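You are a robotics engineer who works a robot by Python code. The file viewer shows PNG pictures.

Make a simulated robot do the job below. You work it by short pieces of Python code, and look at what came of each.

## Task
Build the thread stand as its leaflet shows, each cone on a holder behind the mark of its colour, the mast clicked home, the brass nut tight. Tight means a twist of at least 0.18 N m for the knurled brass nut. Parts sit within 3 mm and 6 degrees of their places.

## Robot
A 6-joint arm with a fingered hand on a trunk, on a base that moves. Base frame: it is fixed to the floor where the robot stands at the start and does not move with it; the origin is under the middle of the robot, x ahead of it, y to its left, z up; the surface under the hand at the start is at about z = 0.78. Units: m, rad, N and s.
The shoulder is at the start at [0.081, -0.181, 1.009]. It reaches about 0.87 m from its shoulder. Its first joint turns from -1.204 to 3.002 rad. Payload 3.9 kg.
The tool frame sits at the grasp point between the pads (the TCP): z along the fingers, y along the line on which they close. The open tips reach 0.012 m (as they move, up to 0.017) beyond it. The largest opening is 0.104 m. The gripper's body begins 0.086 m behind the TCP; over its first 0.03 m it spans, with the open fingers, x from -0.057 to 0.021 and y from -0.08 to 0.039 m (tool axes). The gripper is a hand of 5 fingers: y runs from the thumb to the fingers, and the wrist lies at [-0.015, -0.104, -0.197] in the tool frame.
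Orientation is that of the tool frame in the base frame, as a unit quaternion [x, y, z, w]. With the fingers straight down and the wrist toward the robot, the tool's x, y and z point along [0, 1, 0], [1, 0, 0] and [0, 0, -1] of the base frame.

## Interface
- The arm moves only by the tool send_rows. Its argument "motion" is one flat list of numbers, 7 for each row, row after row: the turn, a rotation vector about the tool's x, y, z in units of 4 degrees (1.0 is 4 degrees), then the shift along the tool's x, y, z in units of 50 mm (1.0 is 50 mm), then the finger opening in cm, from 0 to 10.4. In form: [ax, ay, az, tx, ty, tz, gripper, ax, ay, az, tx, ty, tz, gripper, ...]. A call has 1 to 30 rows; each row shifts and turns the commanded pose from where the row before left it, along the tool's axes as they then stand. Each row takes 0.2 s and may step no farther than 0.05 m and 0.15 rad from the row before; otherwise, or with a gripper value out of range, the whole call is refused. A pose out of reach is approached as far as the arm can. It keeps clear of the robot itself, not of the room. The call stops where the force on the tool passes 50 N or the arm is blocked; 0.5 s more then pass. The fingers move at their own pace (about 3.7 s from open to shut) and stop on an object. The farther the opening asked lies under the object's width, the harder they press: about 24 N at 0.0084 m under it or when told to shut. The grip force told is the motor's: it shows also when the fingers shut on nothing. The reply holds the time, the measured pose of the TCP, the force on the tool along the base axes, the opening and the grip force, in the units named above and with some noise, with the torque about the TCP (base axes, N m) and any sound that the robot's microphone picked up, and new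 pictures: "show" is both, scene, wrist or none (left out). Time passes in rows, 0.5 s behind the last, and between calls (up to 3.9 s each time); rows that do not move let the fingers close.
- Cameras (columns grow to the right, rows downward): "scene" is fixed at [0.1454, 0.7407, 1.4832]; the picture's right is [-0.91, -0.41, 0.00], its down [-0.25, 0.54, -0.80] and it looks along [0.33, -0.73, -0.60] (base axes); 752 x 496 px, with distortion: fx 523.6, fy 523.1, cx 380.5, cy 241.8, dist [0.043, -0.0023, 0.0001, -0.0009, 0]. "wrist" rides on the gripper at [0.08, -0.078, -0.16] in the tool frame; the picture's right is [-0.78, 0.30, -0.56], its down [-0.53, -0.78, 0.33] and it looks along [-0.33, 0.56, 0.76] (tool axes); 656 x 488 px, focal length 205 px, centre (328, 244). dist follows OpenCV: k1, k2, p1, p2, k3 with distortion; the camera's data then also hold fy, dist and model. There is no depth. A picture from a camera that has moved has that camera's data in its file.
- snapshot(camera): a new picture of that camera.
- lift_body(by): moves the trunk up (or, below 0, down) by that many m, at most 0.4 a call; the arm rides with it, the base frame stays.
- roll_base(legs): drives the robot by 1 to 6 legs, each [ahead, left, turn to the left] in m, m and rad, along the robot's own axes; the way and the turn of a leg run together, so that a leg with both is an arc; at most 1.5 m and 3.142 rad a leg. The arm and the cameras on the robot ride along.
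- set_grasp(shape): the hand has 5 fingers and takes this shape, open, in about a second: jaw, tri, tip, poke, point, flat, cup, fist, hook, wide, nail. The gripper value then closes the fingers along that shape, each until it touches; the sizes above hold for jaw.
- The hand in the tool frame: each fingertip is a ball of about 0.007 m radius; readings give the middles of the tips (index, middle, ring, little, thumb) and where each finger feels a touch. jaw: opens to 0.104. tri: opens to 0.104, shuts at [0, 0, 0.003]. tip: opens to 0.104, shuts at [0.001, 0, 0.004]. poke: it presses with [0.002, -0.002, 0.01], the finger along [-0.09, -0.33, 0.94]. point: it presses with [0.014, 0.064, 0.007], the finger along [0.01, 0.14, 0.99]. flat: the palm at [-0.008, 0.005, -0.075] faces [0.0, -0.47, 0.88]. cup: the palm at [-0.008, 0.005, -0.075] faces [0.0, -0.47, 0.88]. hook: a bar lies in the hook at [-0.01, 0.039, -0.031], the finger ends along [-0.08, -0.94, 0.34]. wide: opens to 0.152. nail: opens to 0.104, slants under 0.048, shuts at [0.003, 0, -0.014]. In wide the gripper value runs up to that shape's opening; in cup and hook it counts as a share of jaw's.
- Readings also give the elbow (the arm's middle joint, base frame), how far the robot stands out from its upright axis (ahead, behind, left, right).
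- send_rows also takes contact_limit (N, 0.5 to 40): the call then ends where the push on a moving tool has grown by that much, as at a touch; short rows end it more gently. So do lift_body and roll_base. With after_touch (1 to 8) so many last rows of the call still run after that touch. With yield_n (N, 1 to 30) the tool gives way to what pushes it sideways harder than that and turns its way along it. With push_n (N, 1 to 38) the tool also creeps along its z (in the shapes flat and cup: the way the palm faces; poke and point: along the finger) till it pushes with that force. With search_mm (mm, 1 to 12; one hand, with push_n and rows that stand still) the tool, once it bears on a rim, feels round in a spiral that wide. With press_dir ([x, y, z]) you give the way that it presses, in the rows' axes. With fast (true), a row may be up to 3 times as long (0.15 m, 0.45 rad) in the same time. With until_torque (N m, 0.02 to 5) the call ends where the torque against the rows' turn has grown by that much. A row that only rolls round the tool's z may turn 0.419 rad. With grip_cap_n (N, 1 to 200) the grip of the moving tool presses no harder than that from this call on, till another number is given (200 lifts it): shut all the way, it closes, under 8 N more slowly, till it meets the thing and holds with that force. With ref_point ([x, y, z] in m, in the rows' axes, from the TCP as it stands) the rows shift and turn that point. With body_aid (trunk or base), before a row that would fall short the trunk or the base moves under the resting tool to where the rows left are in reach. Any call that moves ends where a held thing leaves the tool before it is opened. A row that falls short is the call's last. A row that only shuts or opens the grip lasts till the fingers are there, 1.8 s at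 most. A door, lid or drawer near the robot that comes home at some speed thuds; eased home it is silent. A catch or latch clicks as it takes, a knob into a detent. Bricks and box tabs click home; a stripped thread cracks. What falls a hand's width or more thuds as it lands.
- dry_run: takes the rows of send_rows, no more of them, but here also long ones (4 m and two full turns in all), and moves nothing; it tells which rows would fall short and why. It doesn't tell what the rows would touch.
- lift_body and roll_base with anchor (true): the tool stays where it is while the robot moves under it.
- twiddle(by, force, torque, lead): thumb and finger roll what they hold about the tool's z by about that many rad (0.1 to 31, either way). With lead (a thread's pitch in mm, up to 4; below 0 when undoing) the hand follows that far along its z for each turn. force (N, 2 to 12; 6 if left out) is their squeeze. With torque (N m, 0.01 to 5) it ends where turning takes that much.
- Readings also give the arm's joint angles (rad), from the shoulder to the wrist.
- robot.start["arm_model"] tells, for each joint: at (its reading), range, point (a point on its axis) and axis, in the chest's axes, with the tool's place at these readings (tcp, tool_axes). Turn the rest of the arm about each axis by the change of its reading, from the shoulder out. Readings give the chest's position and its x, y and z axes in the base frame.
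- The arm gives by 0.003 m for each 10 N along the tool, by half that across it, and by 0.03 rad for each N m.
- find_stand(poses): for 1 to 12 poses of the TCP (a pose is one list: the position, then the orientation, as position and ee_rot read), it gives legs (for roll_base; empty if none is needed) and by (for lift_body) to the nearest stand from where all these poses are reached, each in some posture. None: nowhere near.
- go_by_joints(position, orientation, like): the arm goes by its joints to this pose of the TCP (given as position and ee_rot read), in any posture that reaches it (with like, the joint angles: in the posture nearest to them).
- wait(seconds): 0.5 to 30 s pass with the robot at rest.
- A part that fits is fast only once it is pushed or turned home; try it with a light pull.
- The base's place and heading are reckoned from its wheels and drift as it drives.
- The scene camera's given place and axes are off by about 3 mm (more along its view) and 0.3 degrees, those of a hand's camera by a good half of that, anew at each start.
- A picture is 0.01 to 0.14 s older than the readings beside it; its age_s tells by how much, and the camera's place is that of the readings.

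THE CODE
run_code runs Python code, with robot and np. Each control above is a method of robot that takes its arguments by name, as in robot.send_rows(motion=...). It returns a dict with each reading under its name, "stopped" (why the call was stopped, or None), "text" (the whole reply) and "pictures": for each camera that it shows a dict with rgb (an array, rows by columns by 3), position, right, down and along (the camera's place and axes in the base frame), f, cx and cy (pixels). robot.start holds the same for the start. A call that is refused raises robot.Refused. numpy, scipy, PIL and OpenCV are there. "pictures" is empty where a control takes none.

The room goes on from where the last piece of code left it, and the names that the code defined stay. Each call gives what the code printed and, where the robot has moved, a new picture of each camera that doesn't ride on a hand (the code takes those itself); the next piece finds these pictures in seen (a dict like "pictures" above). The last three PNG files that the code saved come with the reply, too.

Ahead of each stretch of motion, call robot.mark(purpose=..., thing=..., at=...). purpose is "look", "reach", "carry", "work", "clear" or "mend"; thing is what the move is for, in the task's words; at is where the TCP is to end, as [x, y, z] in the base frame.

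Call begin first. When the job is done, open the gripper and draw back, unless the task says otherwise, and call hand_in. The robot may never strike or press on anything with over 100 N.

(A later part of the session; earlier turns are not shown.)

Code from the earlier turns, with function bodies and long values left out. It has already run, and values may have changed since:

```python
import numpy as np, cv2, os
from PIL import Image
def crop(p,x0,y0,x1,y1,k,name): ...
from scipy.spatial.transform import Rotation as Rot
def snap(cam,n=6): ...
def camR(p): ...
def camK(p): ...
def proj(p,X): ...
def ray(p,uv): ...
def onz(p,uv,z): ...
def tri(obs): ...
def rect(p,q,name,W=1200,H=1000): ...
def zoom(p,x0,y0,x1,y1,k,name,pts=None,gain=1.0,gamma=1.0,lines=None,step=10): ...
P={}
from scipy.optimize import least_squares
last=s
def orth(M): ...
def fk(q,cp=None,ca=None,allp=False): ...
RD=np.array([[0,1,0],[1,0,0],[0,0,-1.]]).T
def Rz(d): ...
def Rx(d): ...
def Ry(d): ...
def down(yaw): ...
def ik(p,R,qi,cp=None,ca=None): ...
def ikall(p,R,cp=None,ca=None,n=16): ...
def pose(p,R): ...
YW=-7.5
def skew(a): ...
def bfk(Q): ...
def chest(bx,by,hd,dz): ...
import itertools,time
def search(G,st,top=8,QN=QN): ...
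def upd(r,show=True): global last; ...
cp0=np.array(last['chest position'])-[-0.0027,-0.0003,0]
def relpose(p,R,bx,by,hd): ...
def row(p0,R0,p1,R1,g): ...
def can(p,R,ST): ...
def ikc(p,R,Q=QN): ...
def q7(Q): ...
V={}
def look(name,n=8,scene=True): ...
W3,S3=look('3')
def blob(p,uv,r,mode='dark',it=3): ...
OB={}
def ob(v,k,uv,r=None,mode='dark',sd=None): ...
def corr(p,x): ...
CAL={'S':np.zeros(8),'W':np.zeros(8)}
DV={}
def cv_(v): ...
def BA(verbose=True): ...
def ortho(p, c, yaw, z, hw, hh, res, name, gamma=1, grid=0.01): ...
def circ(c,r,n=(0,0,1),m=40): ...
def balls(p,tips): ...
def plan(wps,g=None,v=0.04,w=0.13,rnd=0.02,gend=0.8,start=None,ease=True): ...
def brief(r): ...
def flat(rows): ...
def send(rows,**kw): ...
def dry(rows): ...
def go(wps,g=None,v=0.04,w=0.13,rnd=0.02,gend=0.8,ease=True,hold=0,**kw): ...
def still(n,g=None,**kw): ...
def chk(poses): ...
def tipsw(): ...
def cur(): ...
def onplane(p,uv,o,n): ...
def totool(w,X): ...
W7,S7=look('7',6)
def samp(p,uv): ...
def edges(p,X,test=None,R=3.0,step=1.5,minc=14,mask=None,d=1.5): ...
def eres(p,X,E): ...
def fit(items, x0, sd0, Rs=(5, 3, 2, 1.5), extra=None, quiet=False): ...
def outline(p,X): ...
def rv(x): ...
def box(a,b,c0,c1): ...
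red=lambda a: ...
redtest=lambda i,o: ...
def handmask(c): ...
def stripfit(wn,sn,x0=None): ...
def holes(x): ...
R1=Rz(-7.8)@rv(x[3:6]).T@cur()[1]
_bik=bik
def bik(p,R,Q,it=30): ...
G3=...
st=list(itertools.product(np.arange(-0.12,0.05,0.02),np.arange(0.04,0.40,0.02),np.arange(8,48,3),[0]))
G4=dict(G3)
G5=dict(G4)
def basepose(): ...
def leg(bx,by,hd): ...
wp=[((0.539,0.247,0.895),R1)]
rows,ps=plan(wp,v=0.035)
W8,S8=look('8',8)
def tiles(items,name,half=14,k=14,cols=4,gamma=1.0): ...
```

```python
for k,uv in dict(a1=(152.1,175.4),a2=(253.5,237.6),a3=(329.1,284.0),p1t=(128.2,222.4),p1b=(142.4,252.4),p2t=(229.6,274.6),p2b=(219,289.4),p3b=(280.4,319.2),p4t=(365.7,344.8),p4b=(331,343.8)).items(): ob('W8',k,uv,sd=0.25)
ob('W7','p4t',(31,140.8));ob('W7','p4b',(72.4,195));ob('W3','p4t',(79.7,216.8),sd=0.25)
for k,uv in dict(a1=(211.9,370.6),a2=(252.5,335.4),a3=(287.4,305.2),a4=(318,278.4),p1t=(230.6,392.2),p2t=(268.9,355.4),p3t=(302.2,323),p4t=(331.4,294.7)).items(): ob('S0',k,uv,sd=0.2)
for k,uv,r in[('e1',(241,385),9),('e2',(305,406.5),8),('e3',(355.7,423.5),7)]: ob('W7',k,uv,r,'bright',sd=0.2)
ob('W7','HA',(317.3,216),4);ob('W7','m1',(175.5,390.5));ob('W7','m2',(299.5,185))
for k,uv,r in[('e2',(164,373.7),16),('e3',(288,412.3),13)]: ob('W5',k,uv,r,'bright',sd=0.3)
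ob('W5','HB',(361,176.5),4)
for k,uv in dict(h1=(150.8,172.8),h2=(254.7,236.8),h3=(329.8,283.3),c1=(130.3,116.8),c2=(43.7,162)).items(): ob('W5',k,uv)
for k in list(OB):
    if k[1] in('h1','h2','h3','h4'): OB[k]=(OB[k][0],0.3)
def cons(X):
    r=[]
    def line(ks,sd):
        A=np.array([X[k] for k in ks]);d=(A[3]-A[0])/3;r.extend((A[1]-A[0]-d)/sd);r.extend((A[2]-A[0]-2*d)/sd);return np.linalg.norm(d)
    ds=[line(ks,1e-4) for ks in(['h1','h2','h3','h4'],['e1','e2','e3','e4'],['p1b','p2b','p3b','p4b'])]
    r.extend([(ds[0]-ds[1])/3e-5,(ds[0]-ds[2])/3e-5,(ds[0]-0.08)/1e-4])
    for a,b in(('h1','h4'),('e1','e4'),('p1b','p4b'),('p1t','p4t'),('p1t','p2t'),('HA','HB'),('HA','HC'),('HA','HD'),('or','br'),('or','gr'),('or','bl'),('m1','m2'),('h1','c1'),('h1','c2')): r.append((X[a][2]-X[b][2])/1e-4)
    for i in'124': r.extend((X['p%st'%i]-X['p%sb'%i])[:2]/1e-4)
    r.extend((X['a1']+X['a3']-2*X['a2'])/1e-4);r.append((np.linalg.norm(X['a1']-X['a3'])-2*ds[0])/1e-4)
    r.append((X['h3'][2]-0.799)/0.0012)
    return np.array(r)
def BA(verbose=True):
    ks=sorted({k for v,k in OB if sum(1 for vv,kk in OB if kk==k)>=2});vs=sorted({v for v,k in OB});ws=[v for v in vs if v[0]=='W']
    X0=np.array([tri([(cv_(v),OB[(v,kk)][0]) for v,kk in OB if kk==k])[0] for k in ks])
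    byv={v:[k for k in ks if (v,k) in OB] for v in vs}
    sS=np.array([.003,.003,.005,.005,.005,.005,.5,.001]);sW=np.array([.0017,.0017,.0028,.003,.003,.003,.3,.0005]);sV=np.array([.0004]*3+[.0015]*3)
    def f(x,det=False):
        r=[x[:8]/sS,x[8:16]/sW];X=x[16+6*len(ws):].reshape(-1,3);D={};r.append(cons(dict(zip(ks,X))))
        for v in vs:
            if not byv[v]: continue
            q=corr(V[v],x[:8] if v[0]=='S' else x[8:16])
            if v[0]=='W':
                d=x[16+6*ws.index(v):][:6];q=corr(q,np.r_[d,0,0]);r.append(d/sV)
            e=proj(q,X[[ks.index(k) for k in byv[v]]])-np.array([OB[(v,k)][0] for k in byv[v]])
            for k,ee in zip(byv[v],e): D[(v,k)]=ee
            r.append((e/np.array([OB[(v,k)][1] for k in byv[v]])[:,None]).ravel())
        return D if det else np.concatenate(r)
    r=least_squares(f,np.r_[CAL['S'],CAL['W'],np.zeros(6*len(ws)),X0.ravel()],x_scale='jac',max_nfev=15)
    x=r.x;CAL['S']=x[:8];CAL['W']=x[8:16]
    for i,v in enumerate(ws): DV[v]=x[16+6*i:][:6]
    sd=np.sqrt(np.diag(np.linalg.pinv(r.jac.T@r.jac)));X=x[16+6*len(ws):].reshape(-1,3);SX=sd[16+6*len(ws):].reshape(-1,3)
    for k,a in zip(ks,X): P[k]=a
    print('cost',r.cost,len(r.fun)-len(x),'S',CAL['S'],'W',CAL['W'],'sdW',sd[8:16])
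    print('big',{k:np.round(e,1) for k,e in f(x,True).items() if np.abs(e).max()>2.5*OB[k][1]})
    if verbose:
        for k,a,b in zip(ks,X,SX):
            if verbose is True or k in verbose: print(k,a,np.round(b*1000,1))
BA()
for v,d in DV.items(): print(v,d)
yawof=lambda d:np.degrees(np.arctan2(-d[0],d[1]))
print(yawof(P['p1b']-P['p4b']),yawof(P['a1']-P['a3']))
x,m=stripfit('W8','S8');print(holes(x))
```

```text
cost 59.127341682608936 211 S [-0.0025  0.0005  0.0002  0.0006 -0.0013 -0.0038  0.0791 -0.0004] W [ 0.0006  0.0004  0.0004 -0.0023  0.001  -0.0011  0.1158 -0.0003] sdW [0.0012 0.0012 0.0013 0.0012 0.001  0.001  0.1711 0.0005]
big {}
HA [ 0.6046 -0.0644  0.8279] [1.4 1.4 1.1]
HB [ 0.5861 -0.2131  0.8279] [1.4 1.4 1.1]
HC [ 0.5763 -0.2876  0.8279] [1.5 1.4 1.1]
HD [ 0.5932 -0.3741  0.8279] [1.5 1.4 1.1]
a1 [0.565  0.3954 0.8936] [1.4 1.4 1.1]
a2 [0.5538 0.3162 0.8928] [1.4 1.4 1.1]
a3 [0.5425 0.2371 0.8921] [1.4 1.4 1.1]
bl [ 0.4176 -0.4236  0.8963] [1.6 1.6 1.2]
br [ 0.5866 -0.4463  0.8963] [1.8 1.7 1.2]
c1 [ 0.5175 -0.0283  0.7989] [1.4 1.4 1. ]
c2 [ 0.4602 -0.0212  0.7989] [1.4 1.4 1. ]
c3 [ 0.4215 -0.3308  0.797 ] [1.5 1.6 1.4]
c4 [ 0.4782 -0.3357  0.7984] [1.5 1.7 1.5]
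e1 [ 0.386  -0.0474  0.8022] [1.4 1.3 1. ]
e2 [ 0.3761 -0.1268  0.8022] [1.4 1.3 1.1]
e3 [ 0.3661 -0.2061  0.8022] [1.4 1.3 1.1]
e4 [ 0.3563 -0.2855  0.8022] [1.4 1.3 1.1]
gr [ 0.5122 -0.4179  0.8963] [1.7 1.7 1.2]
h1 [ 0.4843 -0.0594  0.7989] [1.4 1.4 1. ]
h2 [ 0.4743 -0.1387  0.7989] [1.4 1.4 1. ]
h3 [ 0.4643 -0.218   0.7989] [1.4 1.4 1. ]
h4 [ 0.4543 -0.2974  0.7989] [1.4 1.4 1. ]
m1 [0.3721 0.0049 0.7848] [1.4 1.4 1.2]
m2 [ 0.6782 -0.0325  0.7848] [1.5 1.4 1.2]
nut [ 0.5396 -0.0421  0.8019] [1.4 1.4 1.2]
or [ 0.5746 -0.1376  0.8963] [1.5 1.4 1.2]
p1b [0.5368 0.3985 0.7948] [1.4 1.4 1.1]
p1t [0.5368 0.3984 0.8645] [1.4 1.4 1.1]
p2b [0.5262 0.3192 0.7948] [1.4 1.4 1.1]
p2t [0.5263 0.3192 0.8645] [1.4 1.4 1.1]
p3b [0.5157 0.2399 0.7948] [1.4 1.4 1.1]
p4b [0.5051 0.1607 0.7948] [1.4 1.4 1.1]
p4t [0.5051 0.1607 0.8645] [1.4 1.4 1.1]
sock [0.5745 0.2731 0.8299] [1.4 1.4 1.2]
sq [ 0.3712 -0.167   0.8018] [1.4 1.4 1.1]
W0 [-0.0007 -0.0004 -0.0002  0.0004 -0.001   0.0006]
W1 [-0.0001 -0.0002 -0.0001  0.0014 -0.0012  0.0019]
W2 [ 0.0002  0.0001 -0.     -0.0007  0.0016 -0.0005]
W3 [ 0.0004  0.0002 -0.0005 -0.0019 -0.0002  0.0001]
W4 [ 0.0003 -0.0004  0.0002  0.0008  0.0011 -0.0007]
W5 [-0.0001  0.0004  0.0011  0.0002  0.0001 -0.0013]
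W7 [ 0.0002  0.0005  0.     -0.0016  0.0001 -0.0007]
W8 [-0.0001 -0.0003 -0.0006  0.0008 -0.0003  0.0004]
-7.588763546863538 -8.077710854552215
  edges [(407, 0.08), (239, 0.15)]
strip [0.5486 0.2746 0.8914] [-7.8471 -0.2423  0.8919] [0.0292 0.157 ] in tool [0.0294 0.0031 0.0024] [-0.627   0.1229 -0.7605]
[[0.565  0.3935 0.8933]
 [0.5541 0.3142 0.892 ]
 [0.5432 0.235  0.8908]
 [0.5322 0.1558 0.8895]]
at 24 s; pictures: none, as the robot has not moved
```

```python
PY=yawof(P['p1b']-P['p4b']);PIN=[P['p%db'%i].copy() for i in(1,2,3,4)];PC=np.mean(PIN,0);ZB=PC[2];ZP=P['p1t'][2]
def handmask(c): return not(c[0]>296 and c[1]>235 and not (c[1]>338+0.3*(c[0]-366) and 366<c[0]<402))
def stripfit(wn,sn,hw={},hs={},x0=None):
    w=cv_(wn);sc=cv_(sn);tc,R=w['tcp'],w['R'];Rs=R@RD.T
    if x0 is None: x0=np.r_[tc+Rs@[0.002,0.031,-0.002],Rot.from_matrix(Rs@Rz(-0.6)@Rx(-1)).as_rotvec(),0.029,0.155]
    m=lambda x:x[:3]+box(x[6],x[7],-0.004,0)@rv(x[3:6]).T
    ut=proj(sc,tc+Rs@[0,0.03,0])[0]
    ex=lambda x:np.concatenate([(proj(w,holes(x)[i])[0]-uv)/0.08 for i,uv in hw.items()]+[(proj(sc,holes(x)[i])[0]-uv)/0.08 for i,uv in hs.items()]+[[0]])
    x,E=fit([(w,m,dict(test=redtest,mask=handmask,step=4)),(sc,m,dict(test=redtest,mask=lambda c:c[1]>ut[1]+3,step=3))],x0,[.01]*3+[.1]*3+[.0003,.0005],Rs=(8,5,3,2,1.5),extra=ex)
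    print('strip',x[:3],np.degrees(Rot.from_rotvec(x[3:6]).as_euler('ZYX')),x[6:],'in tool',totool(w,x[:3]),np.degrees(Rot.from_matrix(Rs.T@rv(x[3:6])).as_euler('ZYX')))
    print('holes - pins (mm)',np.round((holes(x)-np.array(PIN))*1000,1))
    return x,m
x,m=stripfit('W8','S8',{0:(152.1,175.4),1:(253.5,237.6),2:(329.1,284)},{0:(211.9,370.6),1:(252.5,335.4),2:(287.4,305.2),3:(318,278.4)})
def aim(x,c,Rt):
    dR=Rt@rv(x[3:6]).T;p,R=cur();return np.array(c)+dR@(p-x[:3]),dR@R
pt_,Rt=aim(x,[PC[0],PC[1],ZP+0.0075],Rz(PY));print(pt_)
go([(pt_+[0.002,0,0.011],Rt),pt_],v=0.012,rnd=0.004)
W9,S9=look('9',8)
x,m=stripfit('W9','S9')
w=cv_('W9');sc_=cv_('S9');L=[circ(h,0.0036) for h in holes(x)]+[circ([p[0],p[1],ZP],0.002) for p in PIN]
tiles([(w,proj(w,h)[0],L) for h in holes(x)[:3]]+[(w,proj(w,PIN[0])[0],[circ(PIN[0],0.003)])]+[(w,proj(w,h)[0]) for h in holes(x)[:3]]+[(w,proj(w,PIN[2])[0],[circ(PIN[2],0.003)])]+[(sc_,proj(sc_,h)[0],L[:4]) for h in holes(x)],'a.png',half=10,k=19,gamma=0.75)
zoom(w,0,80,450,430,3,'b.png',step=20)
```

```text
edges [(145, 0.08), (80, 0.16)]
strip [0.5485 0.2764 0.8922] [-7.9662 -0.5119  0.6313] [0.0291 0.1552] in tool [0.0312 0.0028 0.0017] [-0.7382 -0.15   -1.0219]
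holes - pins (mm) [[28.3 -3.2 98.7]
 [27.8 -3.2 97.8]
 [27.2 -3.1 96.9]
 [26.7 -3.1 96. ]]
[0.5145 0.2489 0.8731]
time_s: 25.2 | position: [0.514, 0.2471, 0.8733] | force: [-0.1, 0.3, 0.1] | moment: [0.01, 0.01, 0.0] | finger_gap: 0.0514 | finger_force: 14.3 | fingertips: [[0.0056, 0.0337, 0.0044], [-0.0112, 0.0335, 0.0045], [-0.0269, 0.0339, 0.0009], [-0.0416, 0.0294, -0.0117], [0.0012, -0.0339, 0.0024]] | touch: [[0.0061, 0.0299, 0.0043], [-0.0106, 0.0291, 0.0042], [-0.027, 0.0288, 0.0014], -, [0.0, -0.0287, 0.0031]] | joint angles: [0.358, -0.047, 0.0, 1.332, -0.492, -1.213, 0.819] | joints allow a turn about the tool's z of: [1.396, -2.269]
   yaw -7.22 z [ 0.0009  0.0141 -0.9999] stopped None
  edges [(156, 0.08), (80, 0.21)]
strip [0.5216 0.2801 0.8731] [-8.6376  0.6713  1.1753] [0.0292 0.1548] in tool [0.0337 0.0034 0.0007] [-1.4282  0.6002  0.3679]
holes - pins (mm) [[ 2.9  0.2 80.7]
 [ 1.4  0.4 79.1]
 [-0.1  0.6 77.5]
 [-1.6  0.8 75.8]]
at 25 s; pictures: scene, a.png, b.png
```

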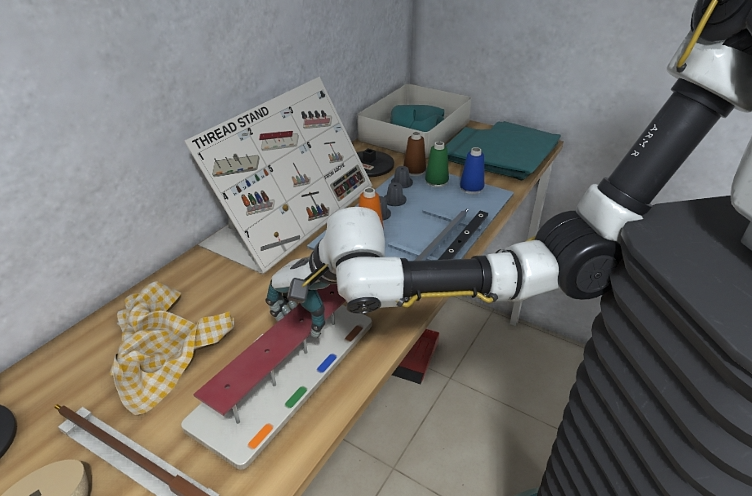

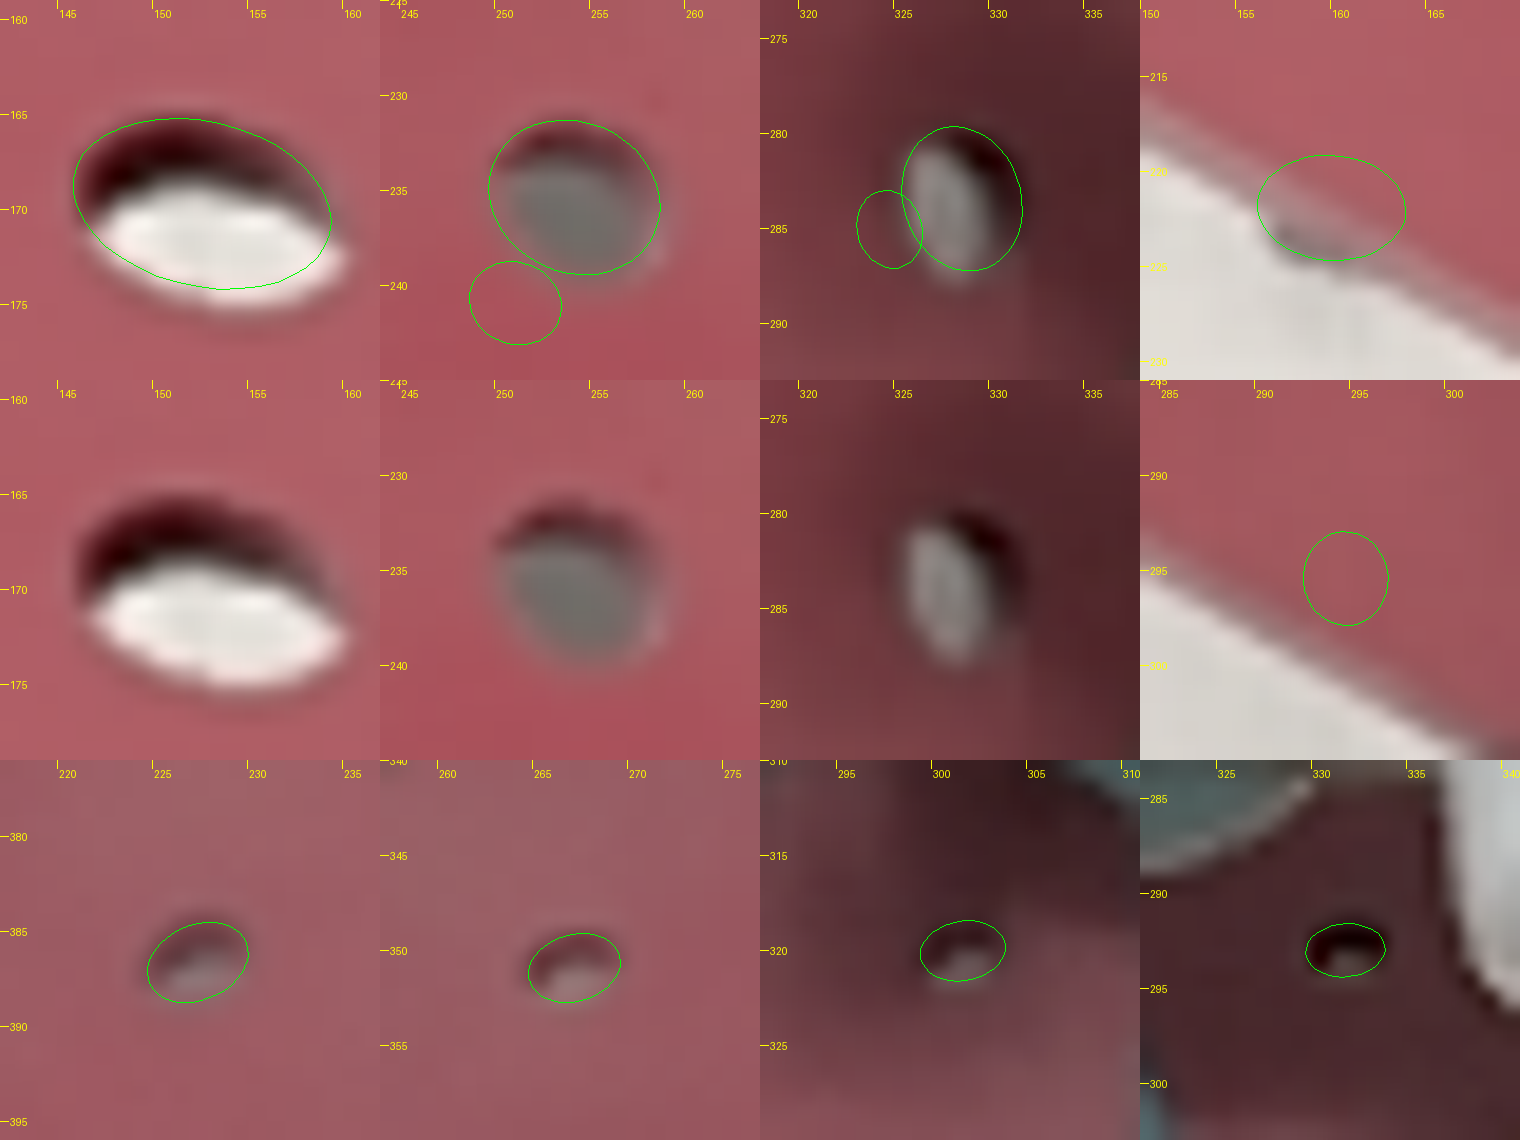

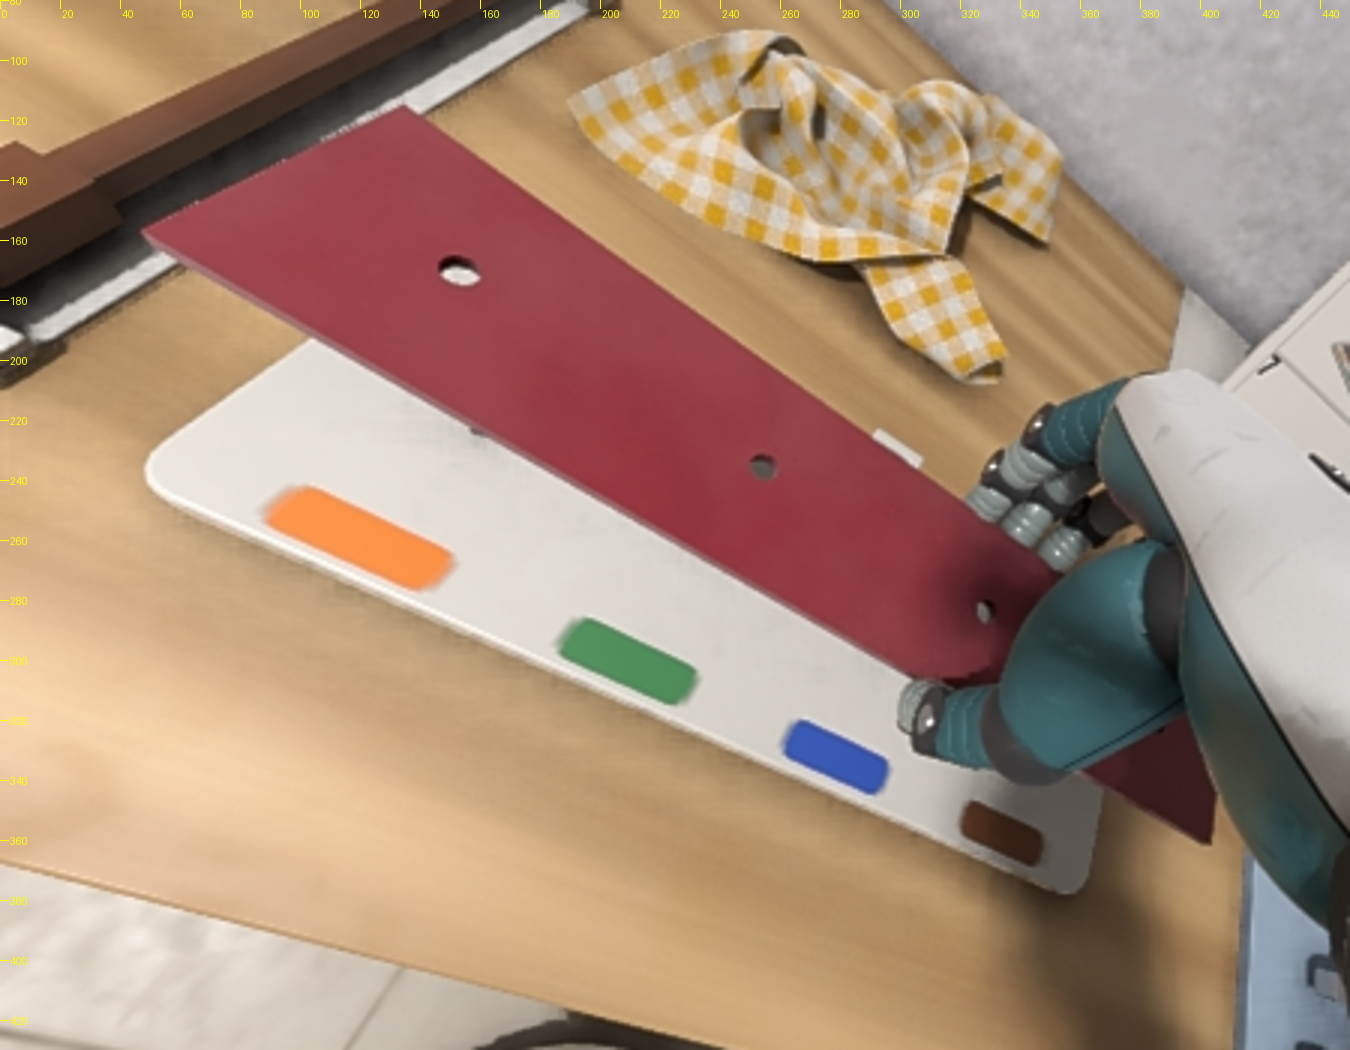

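```python
def rrect(u0,u1,v0,v1,r,z=0,n=5):
    o=[]
    for (cu,cv,a0) in[(u1-r,v1-r,0),(u0+r,v1-r,90),(u0+r,v0+r,180),(u1-r,v0+r,270)]:
        for a in np.radians(np.linspace(a0,a0+90,n)): o.append([cu+r*np.cos(a),cv+r*np.sin(a),z])
    return np.array(o)
def BW(X): return PC+np.array(X)@Rz(PY).T
sat=lambda a:a.max(-1)-a.min(-1)
marktest=lambda i,o:(sat(i)>20)&(sat(o)<0.5*sat(i))
wood=lambda a:(a[...,0]-a[...,2]>0.22*a[...,0])&(a[...,1]-a[...,2]>0.12*a[...,0])&(a[...,1]>0.66*a[...,0])
platetest=lambda i,o:(sat(i)<0.2*i.max(-1))&wood(o)
mk=lambda b,i:BW(rrect(b[0]-b[1],b[0]+b[1],0.12-0.08*i-b[2],0.12-0.08*i+b[2],0.002))
pl=lambda b:BW(np.r_[rrect(b[3],b[4],-b[5],b[5],b[6],-0.001),rrect(b[3],b[4],-b[5],b[5],b[6],-b[7])])
items=[]
for v in('W8','S0','W3'):
    p=cv_(v)
    if v!='W3': items+=[(p,(lambda b,i=i:mk(b,i)),dict(test=marktest,d=2.5)) for i in range(4)]
    items.append((p,pl,dict(test=platetest)))
bm,E=fit(items[:-1],[-0.042,0.007,0.02,-0.054,0.068,0.165,0.012,0.011],[.005]*8,Rs=(8,5,3,2,1.5));print(bm)
def refine(v):
    DV.pop(v,None);p=cv_(v);c=p['position'];R=camR(p)
    T=lambda d,X:c+((X-c)@R.T-d[:3])@rv(d[3:])@R
    items=[(p,(lambda d,i=i:T(d,mk(bm,i))),dict(test=marktest,d=2.5,step=3)) for i in range(4) if ((mk(bm,i)-c)@R[2]).min()>0.03]
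    if ((pl(bm)-c)@R[2]).min()>0.02: items.append((p,lambda d:T(d,pl(bm)),dict(test=platetest,step=5)))
    d,E=fit(items,np.zeros(6),[.0003]*3+[.001]*3,Rs=(3,2,1.5));DV[v]=d;print(v,'pose fix',d)
refine('W9')
x,m=stripfit('W9','S9',{0:(153.0,170.1),1:(254.3,235.4),2:(328.8,283.8)},{0:(227.6,386.6),1:(267.2,350.9),2:(301.7,320.1),3:(331.8,293)})
w=cv_('W9');zoom(w,0,150,400,400,3.8,'b.png',step=20,lines=[outline(w,mk(bm,i)) for i in range(4)]+[outline(w,pl(bm))])
w2=snap('wrist',4);print(np.abs(w2['rgb'][160:180,140:165].astype(int)-W9['rgb'][160:180,140:165]).max())
```

```text
edges [(94, 0.16), (79, 0.15), (65, 0.13), (55, 0.16), (344, 0.08), (49, 0.09), (43, 0.1), (38, 0.13), (35, 0.15), (329, 0.08)]
[-0.0451  0.007   0.0205 -0.0558  0.0726  0.1692  0.0116  0.0127]
  edges [(44, 0.09), (39, 0.1), (31, 0.14), (26, 0.11), (90, 0.2)]
W9 pose fix [-0.0001 -0.001   0.0001 -0.0027 -0.0005  0.0004]
  edges [(157, 0.06), (79, 0.1)]
strip [0.5218 0.2801 0.873 ] [-8.6895  0.1432  1.3225] [0.029  0.1551] in tool [0.0337 0.0036 0.0008] [-1.4726  0.0714  0.5152]
holes - pins (mm) [[ 3.2  0.2 81. ]
 [ 1.6  0.4 79.1]
 [ 0.1  0.6 77.3]
 [-1.4  0.8 75.4]]
4
at 25 s; pictures: b.png
```

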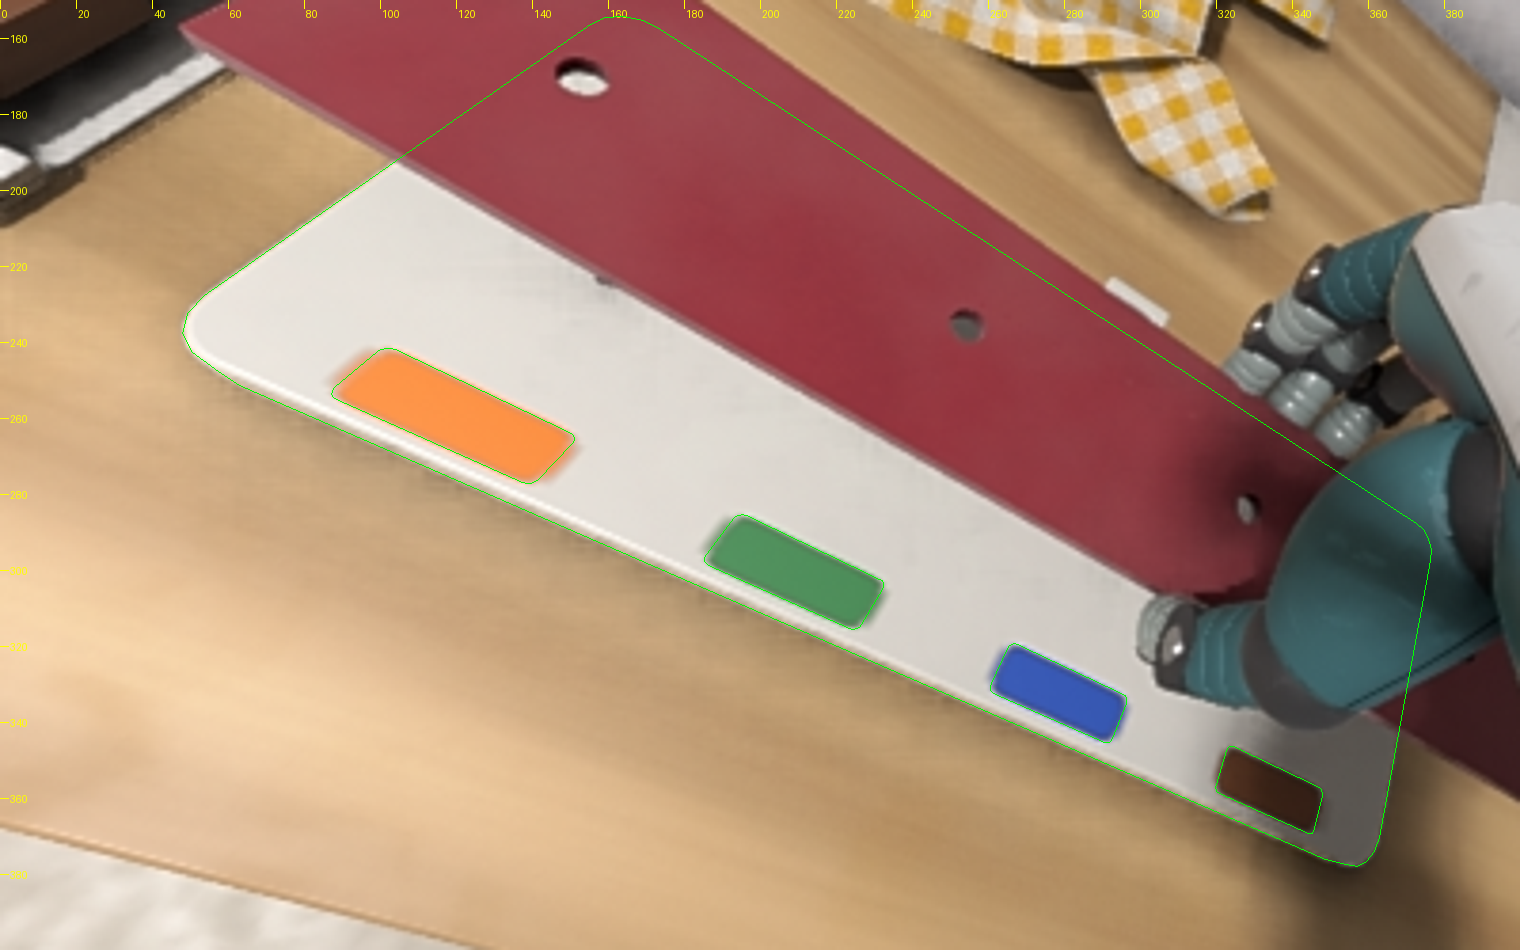

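```python
pt_,Rt=aim(x,[PC[0],PC[1],ZP+0.006],Rz(PY));print(pt_)
go([(pt_,Rt)],v=0.004,w=0.02,ease=False)
W10,S10=look('10',3);refine('W10')
x,m=stripfit('W10','S10')
w=cv_('W10');sc_=cv_('S10');L=[circ(h,0.0036) for h in holes(x)]+[circ([p[0],p[1],ZP],0.002) for p in PIN]
tiles([(w,proj(w,h)[0],L) for h in holes(x)[:3]]+[(w,proj(w,PIN[0])[0],[circ(PIN[0],0.003)])]+[(sc_,proj(sc_,h)[0],L) for h in holes(x)],'a.png',half=10,k=19,gamma=0.75)
```

```text
[0.5138 0.2465 0.8716]
time_s: 25.9 | position: [0.5137, 0.2491, 0.8719] | force: [0.7, -0.6, -0.4] | moment: [-0.03, -0.02, 0.0] | finger_gap: 0.0514 | finger_force: 13.9 | fingertips: [[0.0056, 0.0337, 0.0044], [-0.0112, 0.0335, 0.0045], [-0.0269, 0.0339, 0.0009], [-0.0416, 0.0294, -0.0117], [0.0012, -0.0339, 0.0024]] | touch: [[0.0057, 0.0297, 0.0038], [-0.011, 0.0291, 0.0041], [-0.027, 0.0291, 0.0015], -, [-0.0004, -0.0292, 0.0027]] | joint angles: [0.361, -0.047, 0.0, 1.319, -0.494, -1.211, 0.792] | joints allow a turn about the tool's z of: [1.396, -2.269]
   yaw -6.00 z [-0.0059 -0.0054 -1.    ] stopped None
  edges [(45, 0.09), (38, 0.09), (32, 0.13), (26, 0.1), (90, 0.22)]
W10 pose fix [-0.0001 -0.0021  0.0012 -0.0007  0.      0.0002]
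  edges [(155, 0.06), (79, 0.17)]
strip [0.5211 0.2794 0.8705] [-7.4849  0.5469 -0.042 ] [0.029  0.1548] in tool [0.0309 0.0042 0.0012] [-1.4825  0.2491  0.3065]
holes - pins (mm) [[-0.1 -0.1 75.6]
 [ 0.  -0.2 75.7]
 [ 0.2 -0.2 75.8]
 [ 0.3 -0.3 75.8]]
at 26 s; pictures: scene, a.png
```

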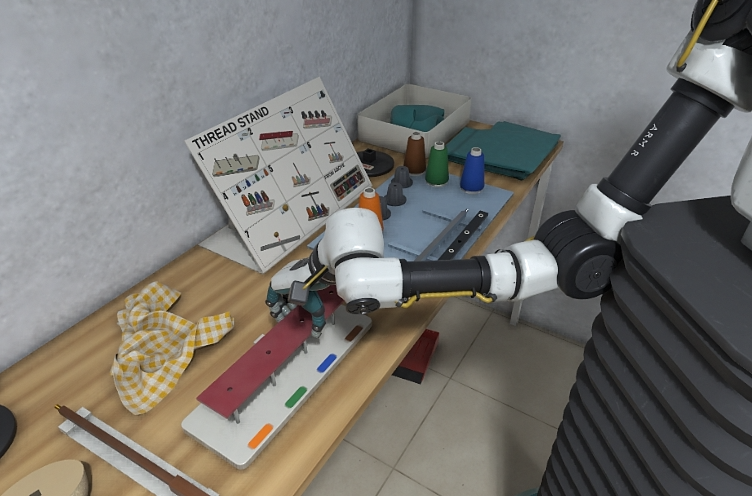

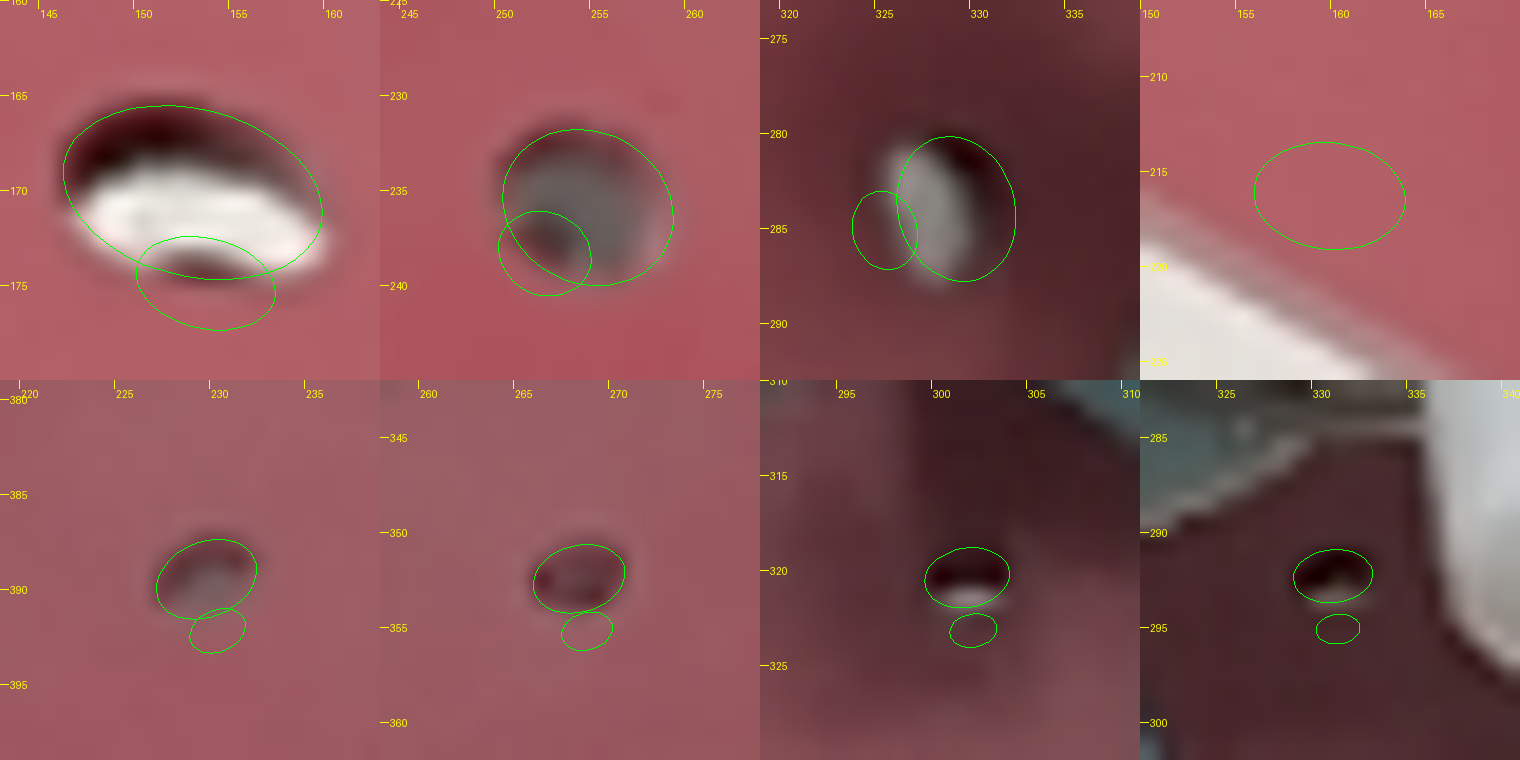

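```python
go([cur()[0]-[0,0,0.022]],v=0.003,ease=False,contact_limit=3)
W11,S11=look('11',3);refine('W11')
x,m=stripfit('W11','S11')
zoom(cv_('W11'),0,80,450,430,3,'b.png',step=20);zoom(cv_('S11'),170,260,390,480,4,'a.png')
```

```text
time_s: 28.0 | position: [0.5128, 0.2492, 0.8494] | force: [0.0, 0.0, -0.3] | moment: [-0.04, -0.02, -0.06] | finger_gap: 0.0515 | finger_force: 14.1 | fingertips: [[0.006, 0.0342, 0.004], [-0.0112, 0.0335, 0.0045], [-0.0266, 0.0347, -0.0001], [-0.0416, 0.0294, -0.0117], [-0.0008, -0.033, 0.0037]] | touch: [[0.0062, 0.0296, 0.0043], [-0.0113, 0.0287, 0.0036], [-0.0275, 0.0295, 0.0007], -, [0.0004, -0.0273, 0.0031]] | joint angles: [0.356, -0.045, 0.0, 1.253, -0.508, -1.148, 0.829] | joints allow a turn about the tool's z of: [1.222, -2.094]
   yaw -5.92 z [-0.0046 -0.0068 -1.    ] stopped None
  edges [(51, 0.08), (41, 0.09), (33, 0.11), (28, 0.11), (116, 0.1)]
W11 pose fix [ 0.0001 -0.0006  0.0012 -0.0004  0.0023  0.0017]
  edges [(152, 0.06), (78, 0.11)]
strip [0.5204 0.2796 0.8479] [-7.393   0.0776 -1.8769] [0.0289 0.155 ] in tool [0.031  0.0044 0.0013] [-1.4783 -0.1333 -1.4544]
holes - pins (mm) [[-1.   0.1 49.1]
 [-0.7  0.  51.7]
 [-0.4 -0.  54.4]
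 [-0.2 -0.1 57. ]]
at 28 s; pictures: scene, b.png, a.png
```

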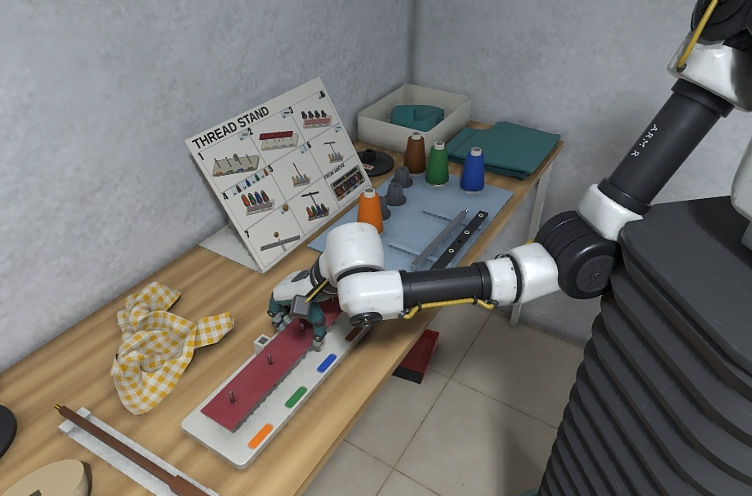

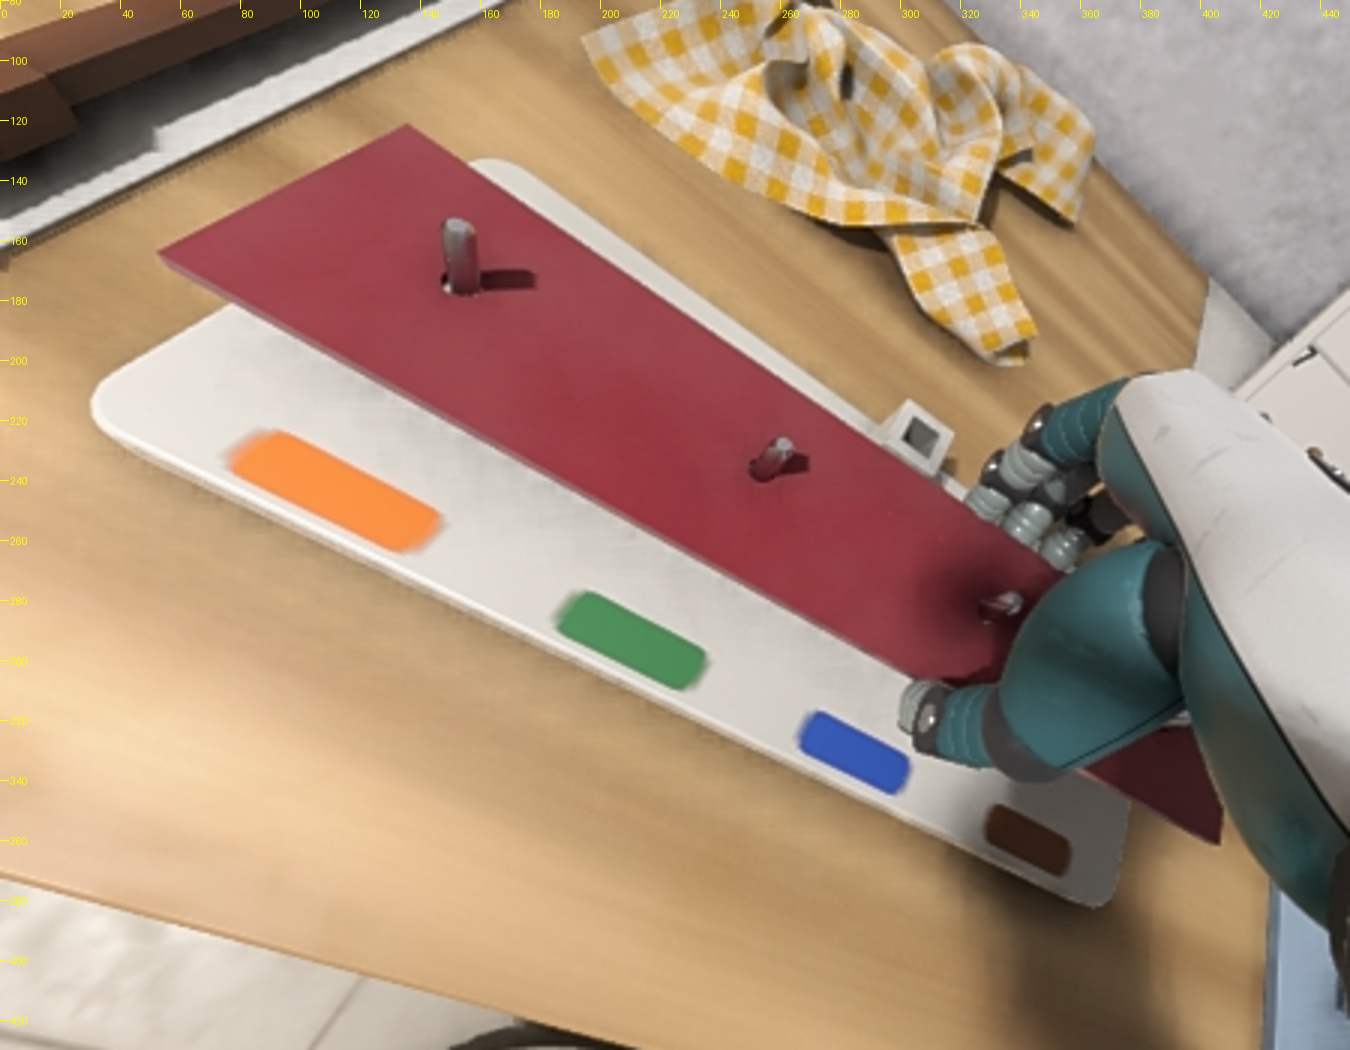

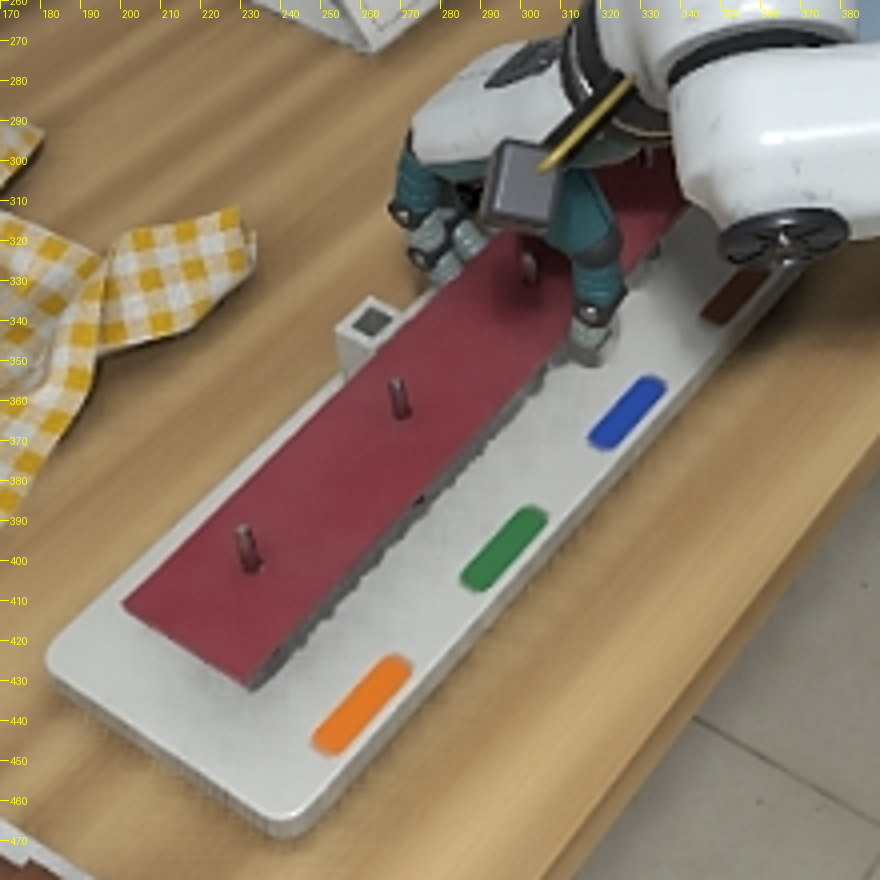

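```python
p,R=cur()
r=go([(np.array([p[0]+0.0008,p[1],0.8115]),Rx(0.8)@R)],v=0.005,ease=False,contact_limit=4)
if r['stopped'] is None or r['position'][2]<0.816:
    robot.mark(purpose='clear',thing='red strip',at=[0.514,0.249,0.895])
    still(1,7.0)
W12,S12=look('12',4)
zoom(cv_('W12'),0,60,450,430,3,'b.png',step=20);zoom(cv_('S12'),170,260,390,480,4,'a.png',lines=[outline(cv_('S12'),BW(box(.029,.155,0,.004)))])
```

```text
time_s: 30.1 | position: [0.514, 0.2478, 0.8134] | force: [1.0, -1.3, -0.9] | moment: [-0.01, 0.0, -0.03] | finger_gap: 0.0515 | finger_force: 13.6 | fingertips: [[0.006, 0.0342, 0.004], [-0.0112, 0.0335, 0.0045], [-0.0266, 0.0347, -0.0001], [-0.0416, 0.0294, -0.0117], [-0.0005, -0.0329, 0.0031]] | touch: [[0.0065, 0.0302, 0.0042], [-0.0112, 0.0285, 0.0043], [-0.0269, 0.0287, 0.0], -, [-0.0003, -0.0276, 0.0034]] | joint angles: [0.354, -0.037, 0.0, 1.126, -0.527, -1.026, 0.902] | joints allow a turn about the tool's z of: [1.047, -1.92]
   yaw -5.91 z [ 0.0003  0.0056 -1.    ] stopped None
time_s: 31.2 | position: [0.514, 0.2479, 0.8136] | force: [0.1, 0.0, -0.1] | mean force: [0.26, 0.19, 0.03] | moment: [-0.01, 0.04, -0.01] | finger_gap: 0.0724 | finger_force: 0.3 | fingertips: [[0.0059, 0.0421, 0.0037], [-0.0116, 0.0426, 0.0034], [-0.0272, 0.0419, -0.0009], [-0.0421, 0.0424, -0.0114], [-0.0002, -0.0428, 0.0033]] | joint angles: [0.354, -0.037, 0.0, 1.126, -0.525, -1.026, 0.902] | joints allow a turn about the tool's z of: [1.047, -1.92]
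   yaw -6.00 z [ 0.0004  0.0085 -1.    ] stopped None
at 31 s; pictures: scene, b.png, a.png
```

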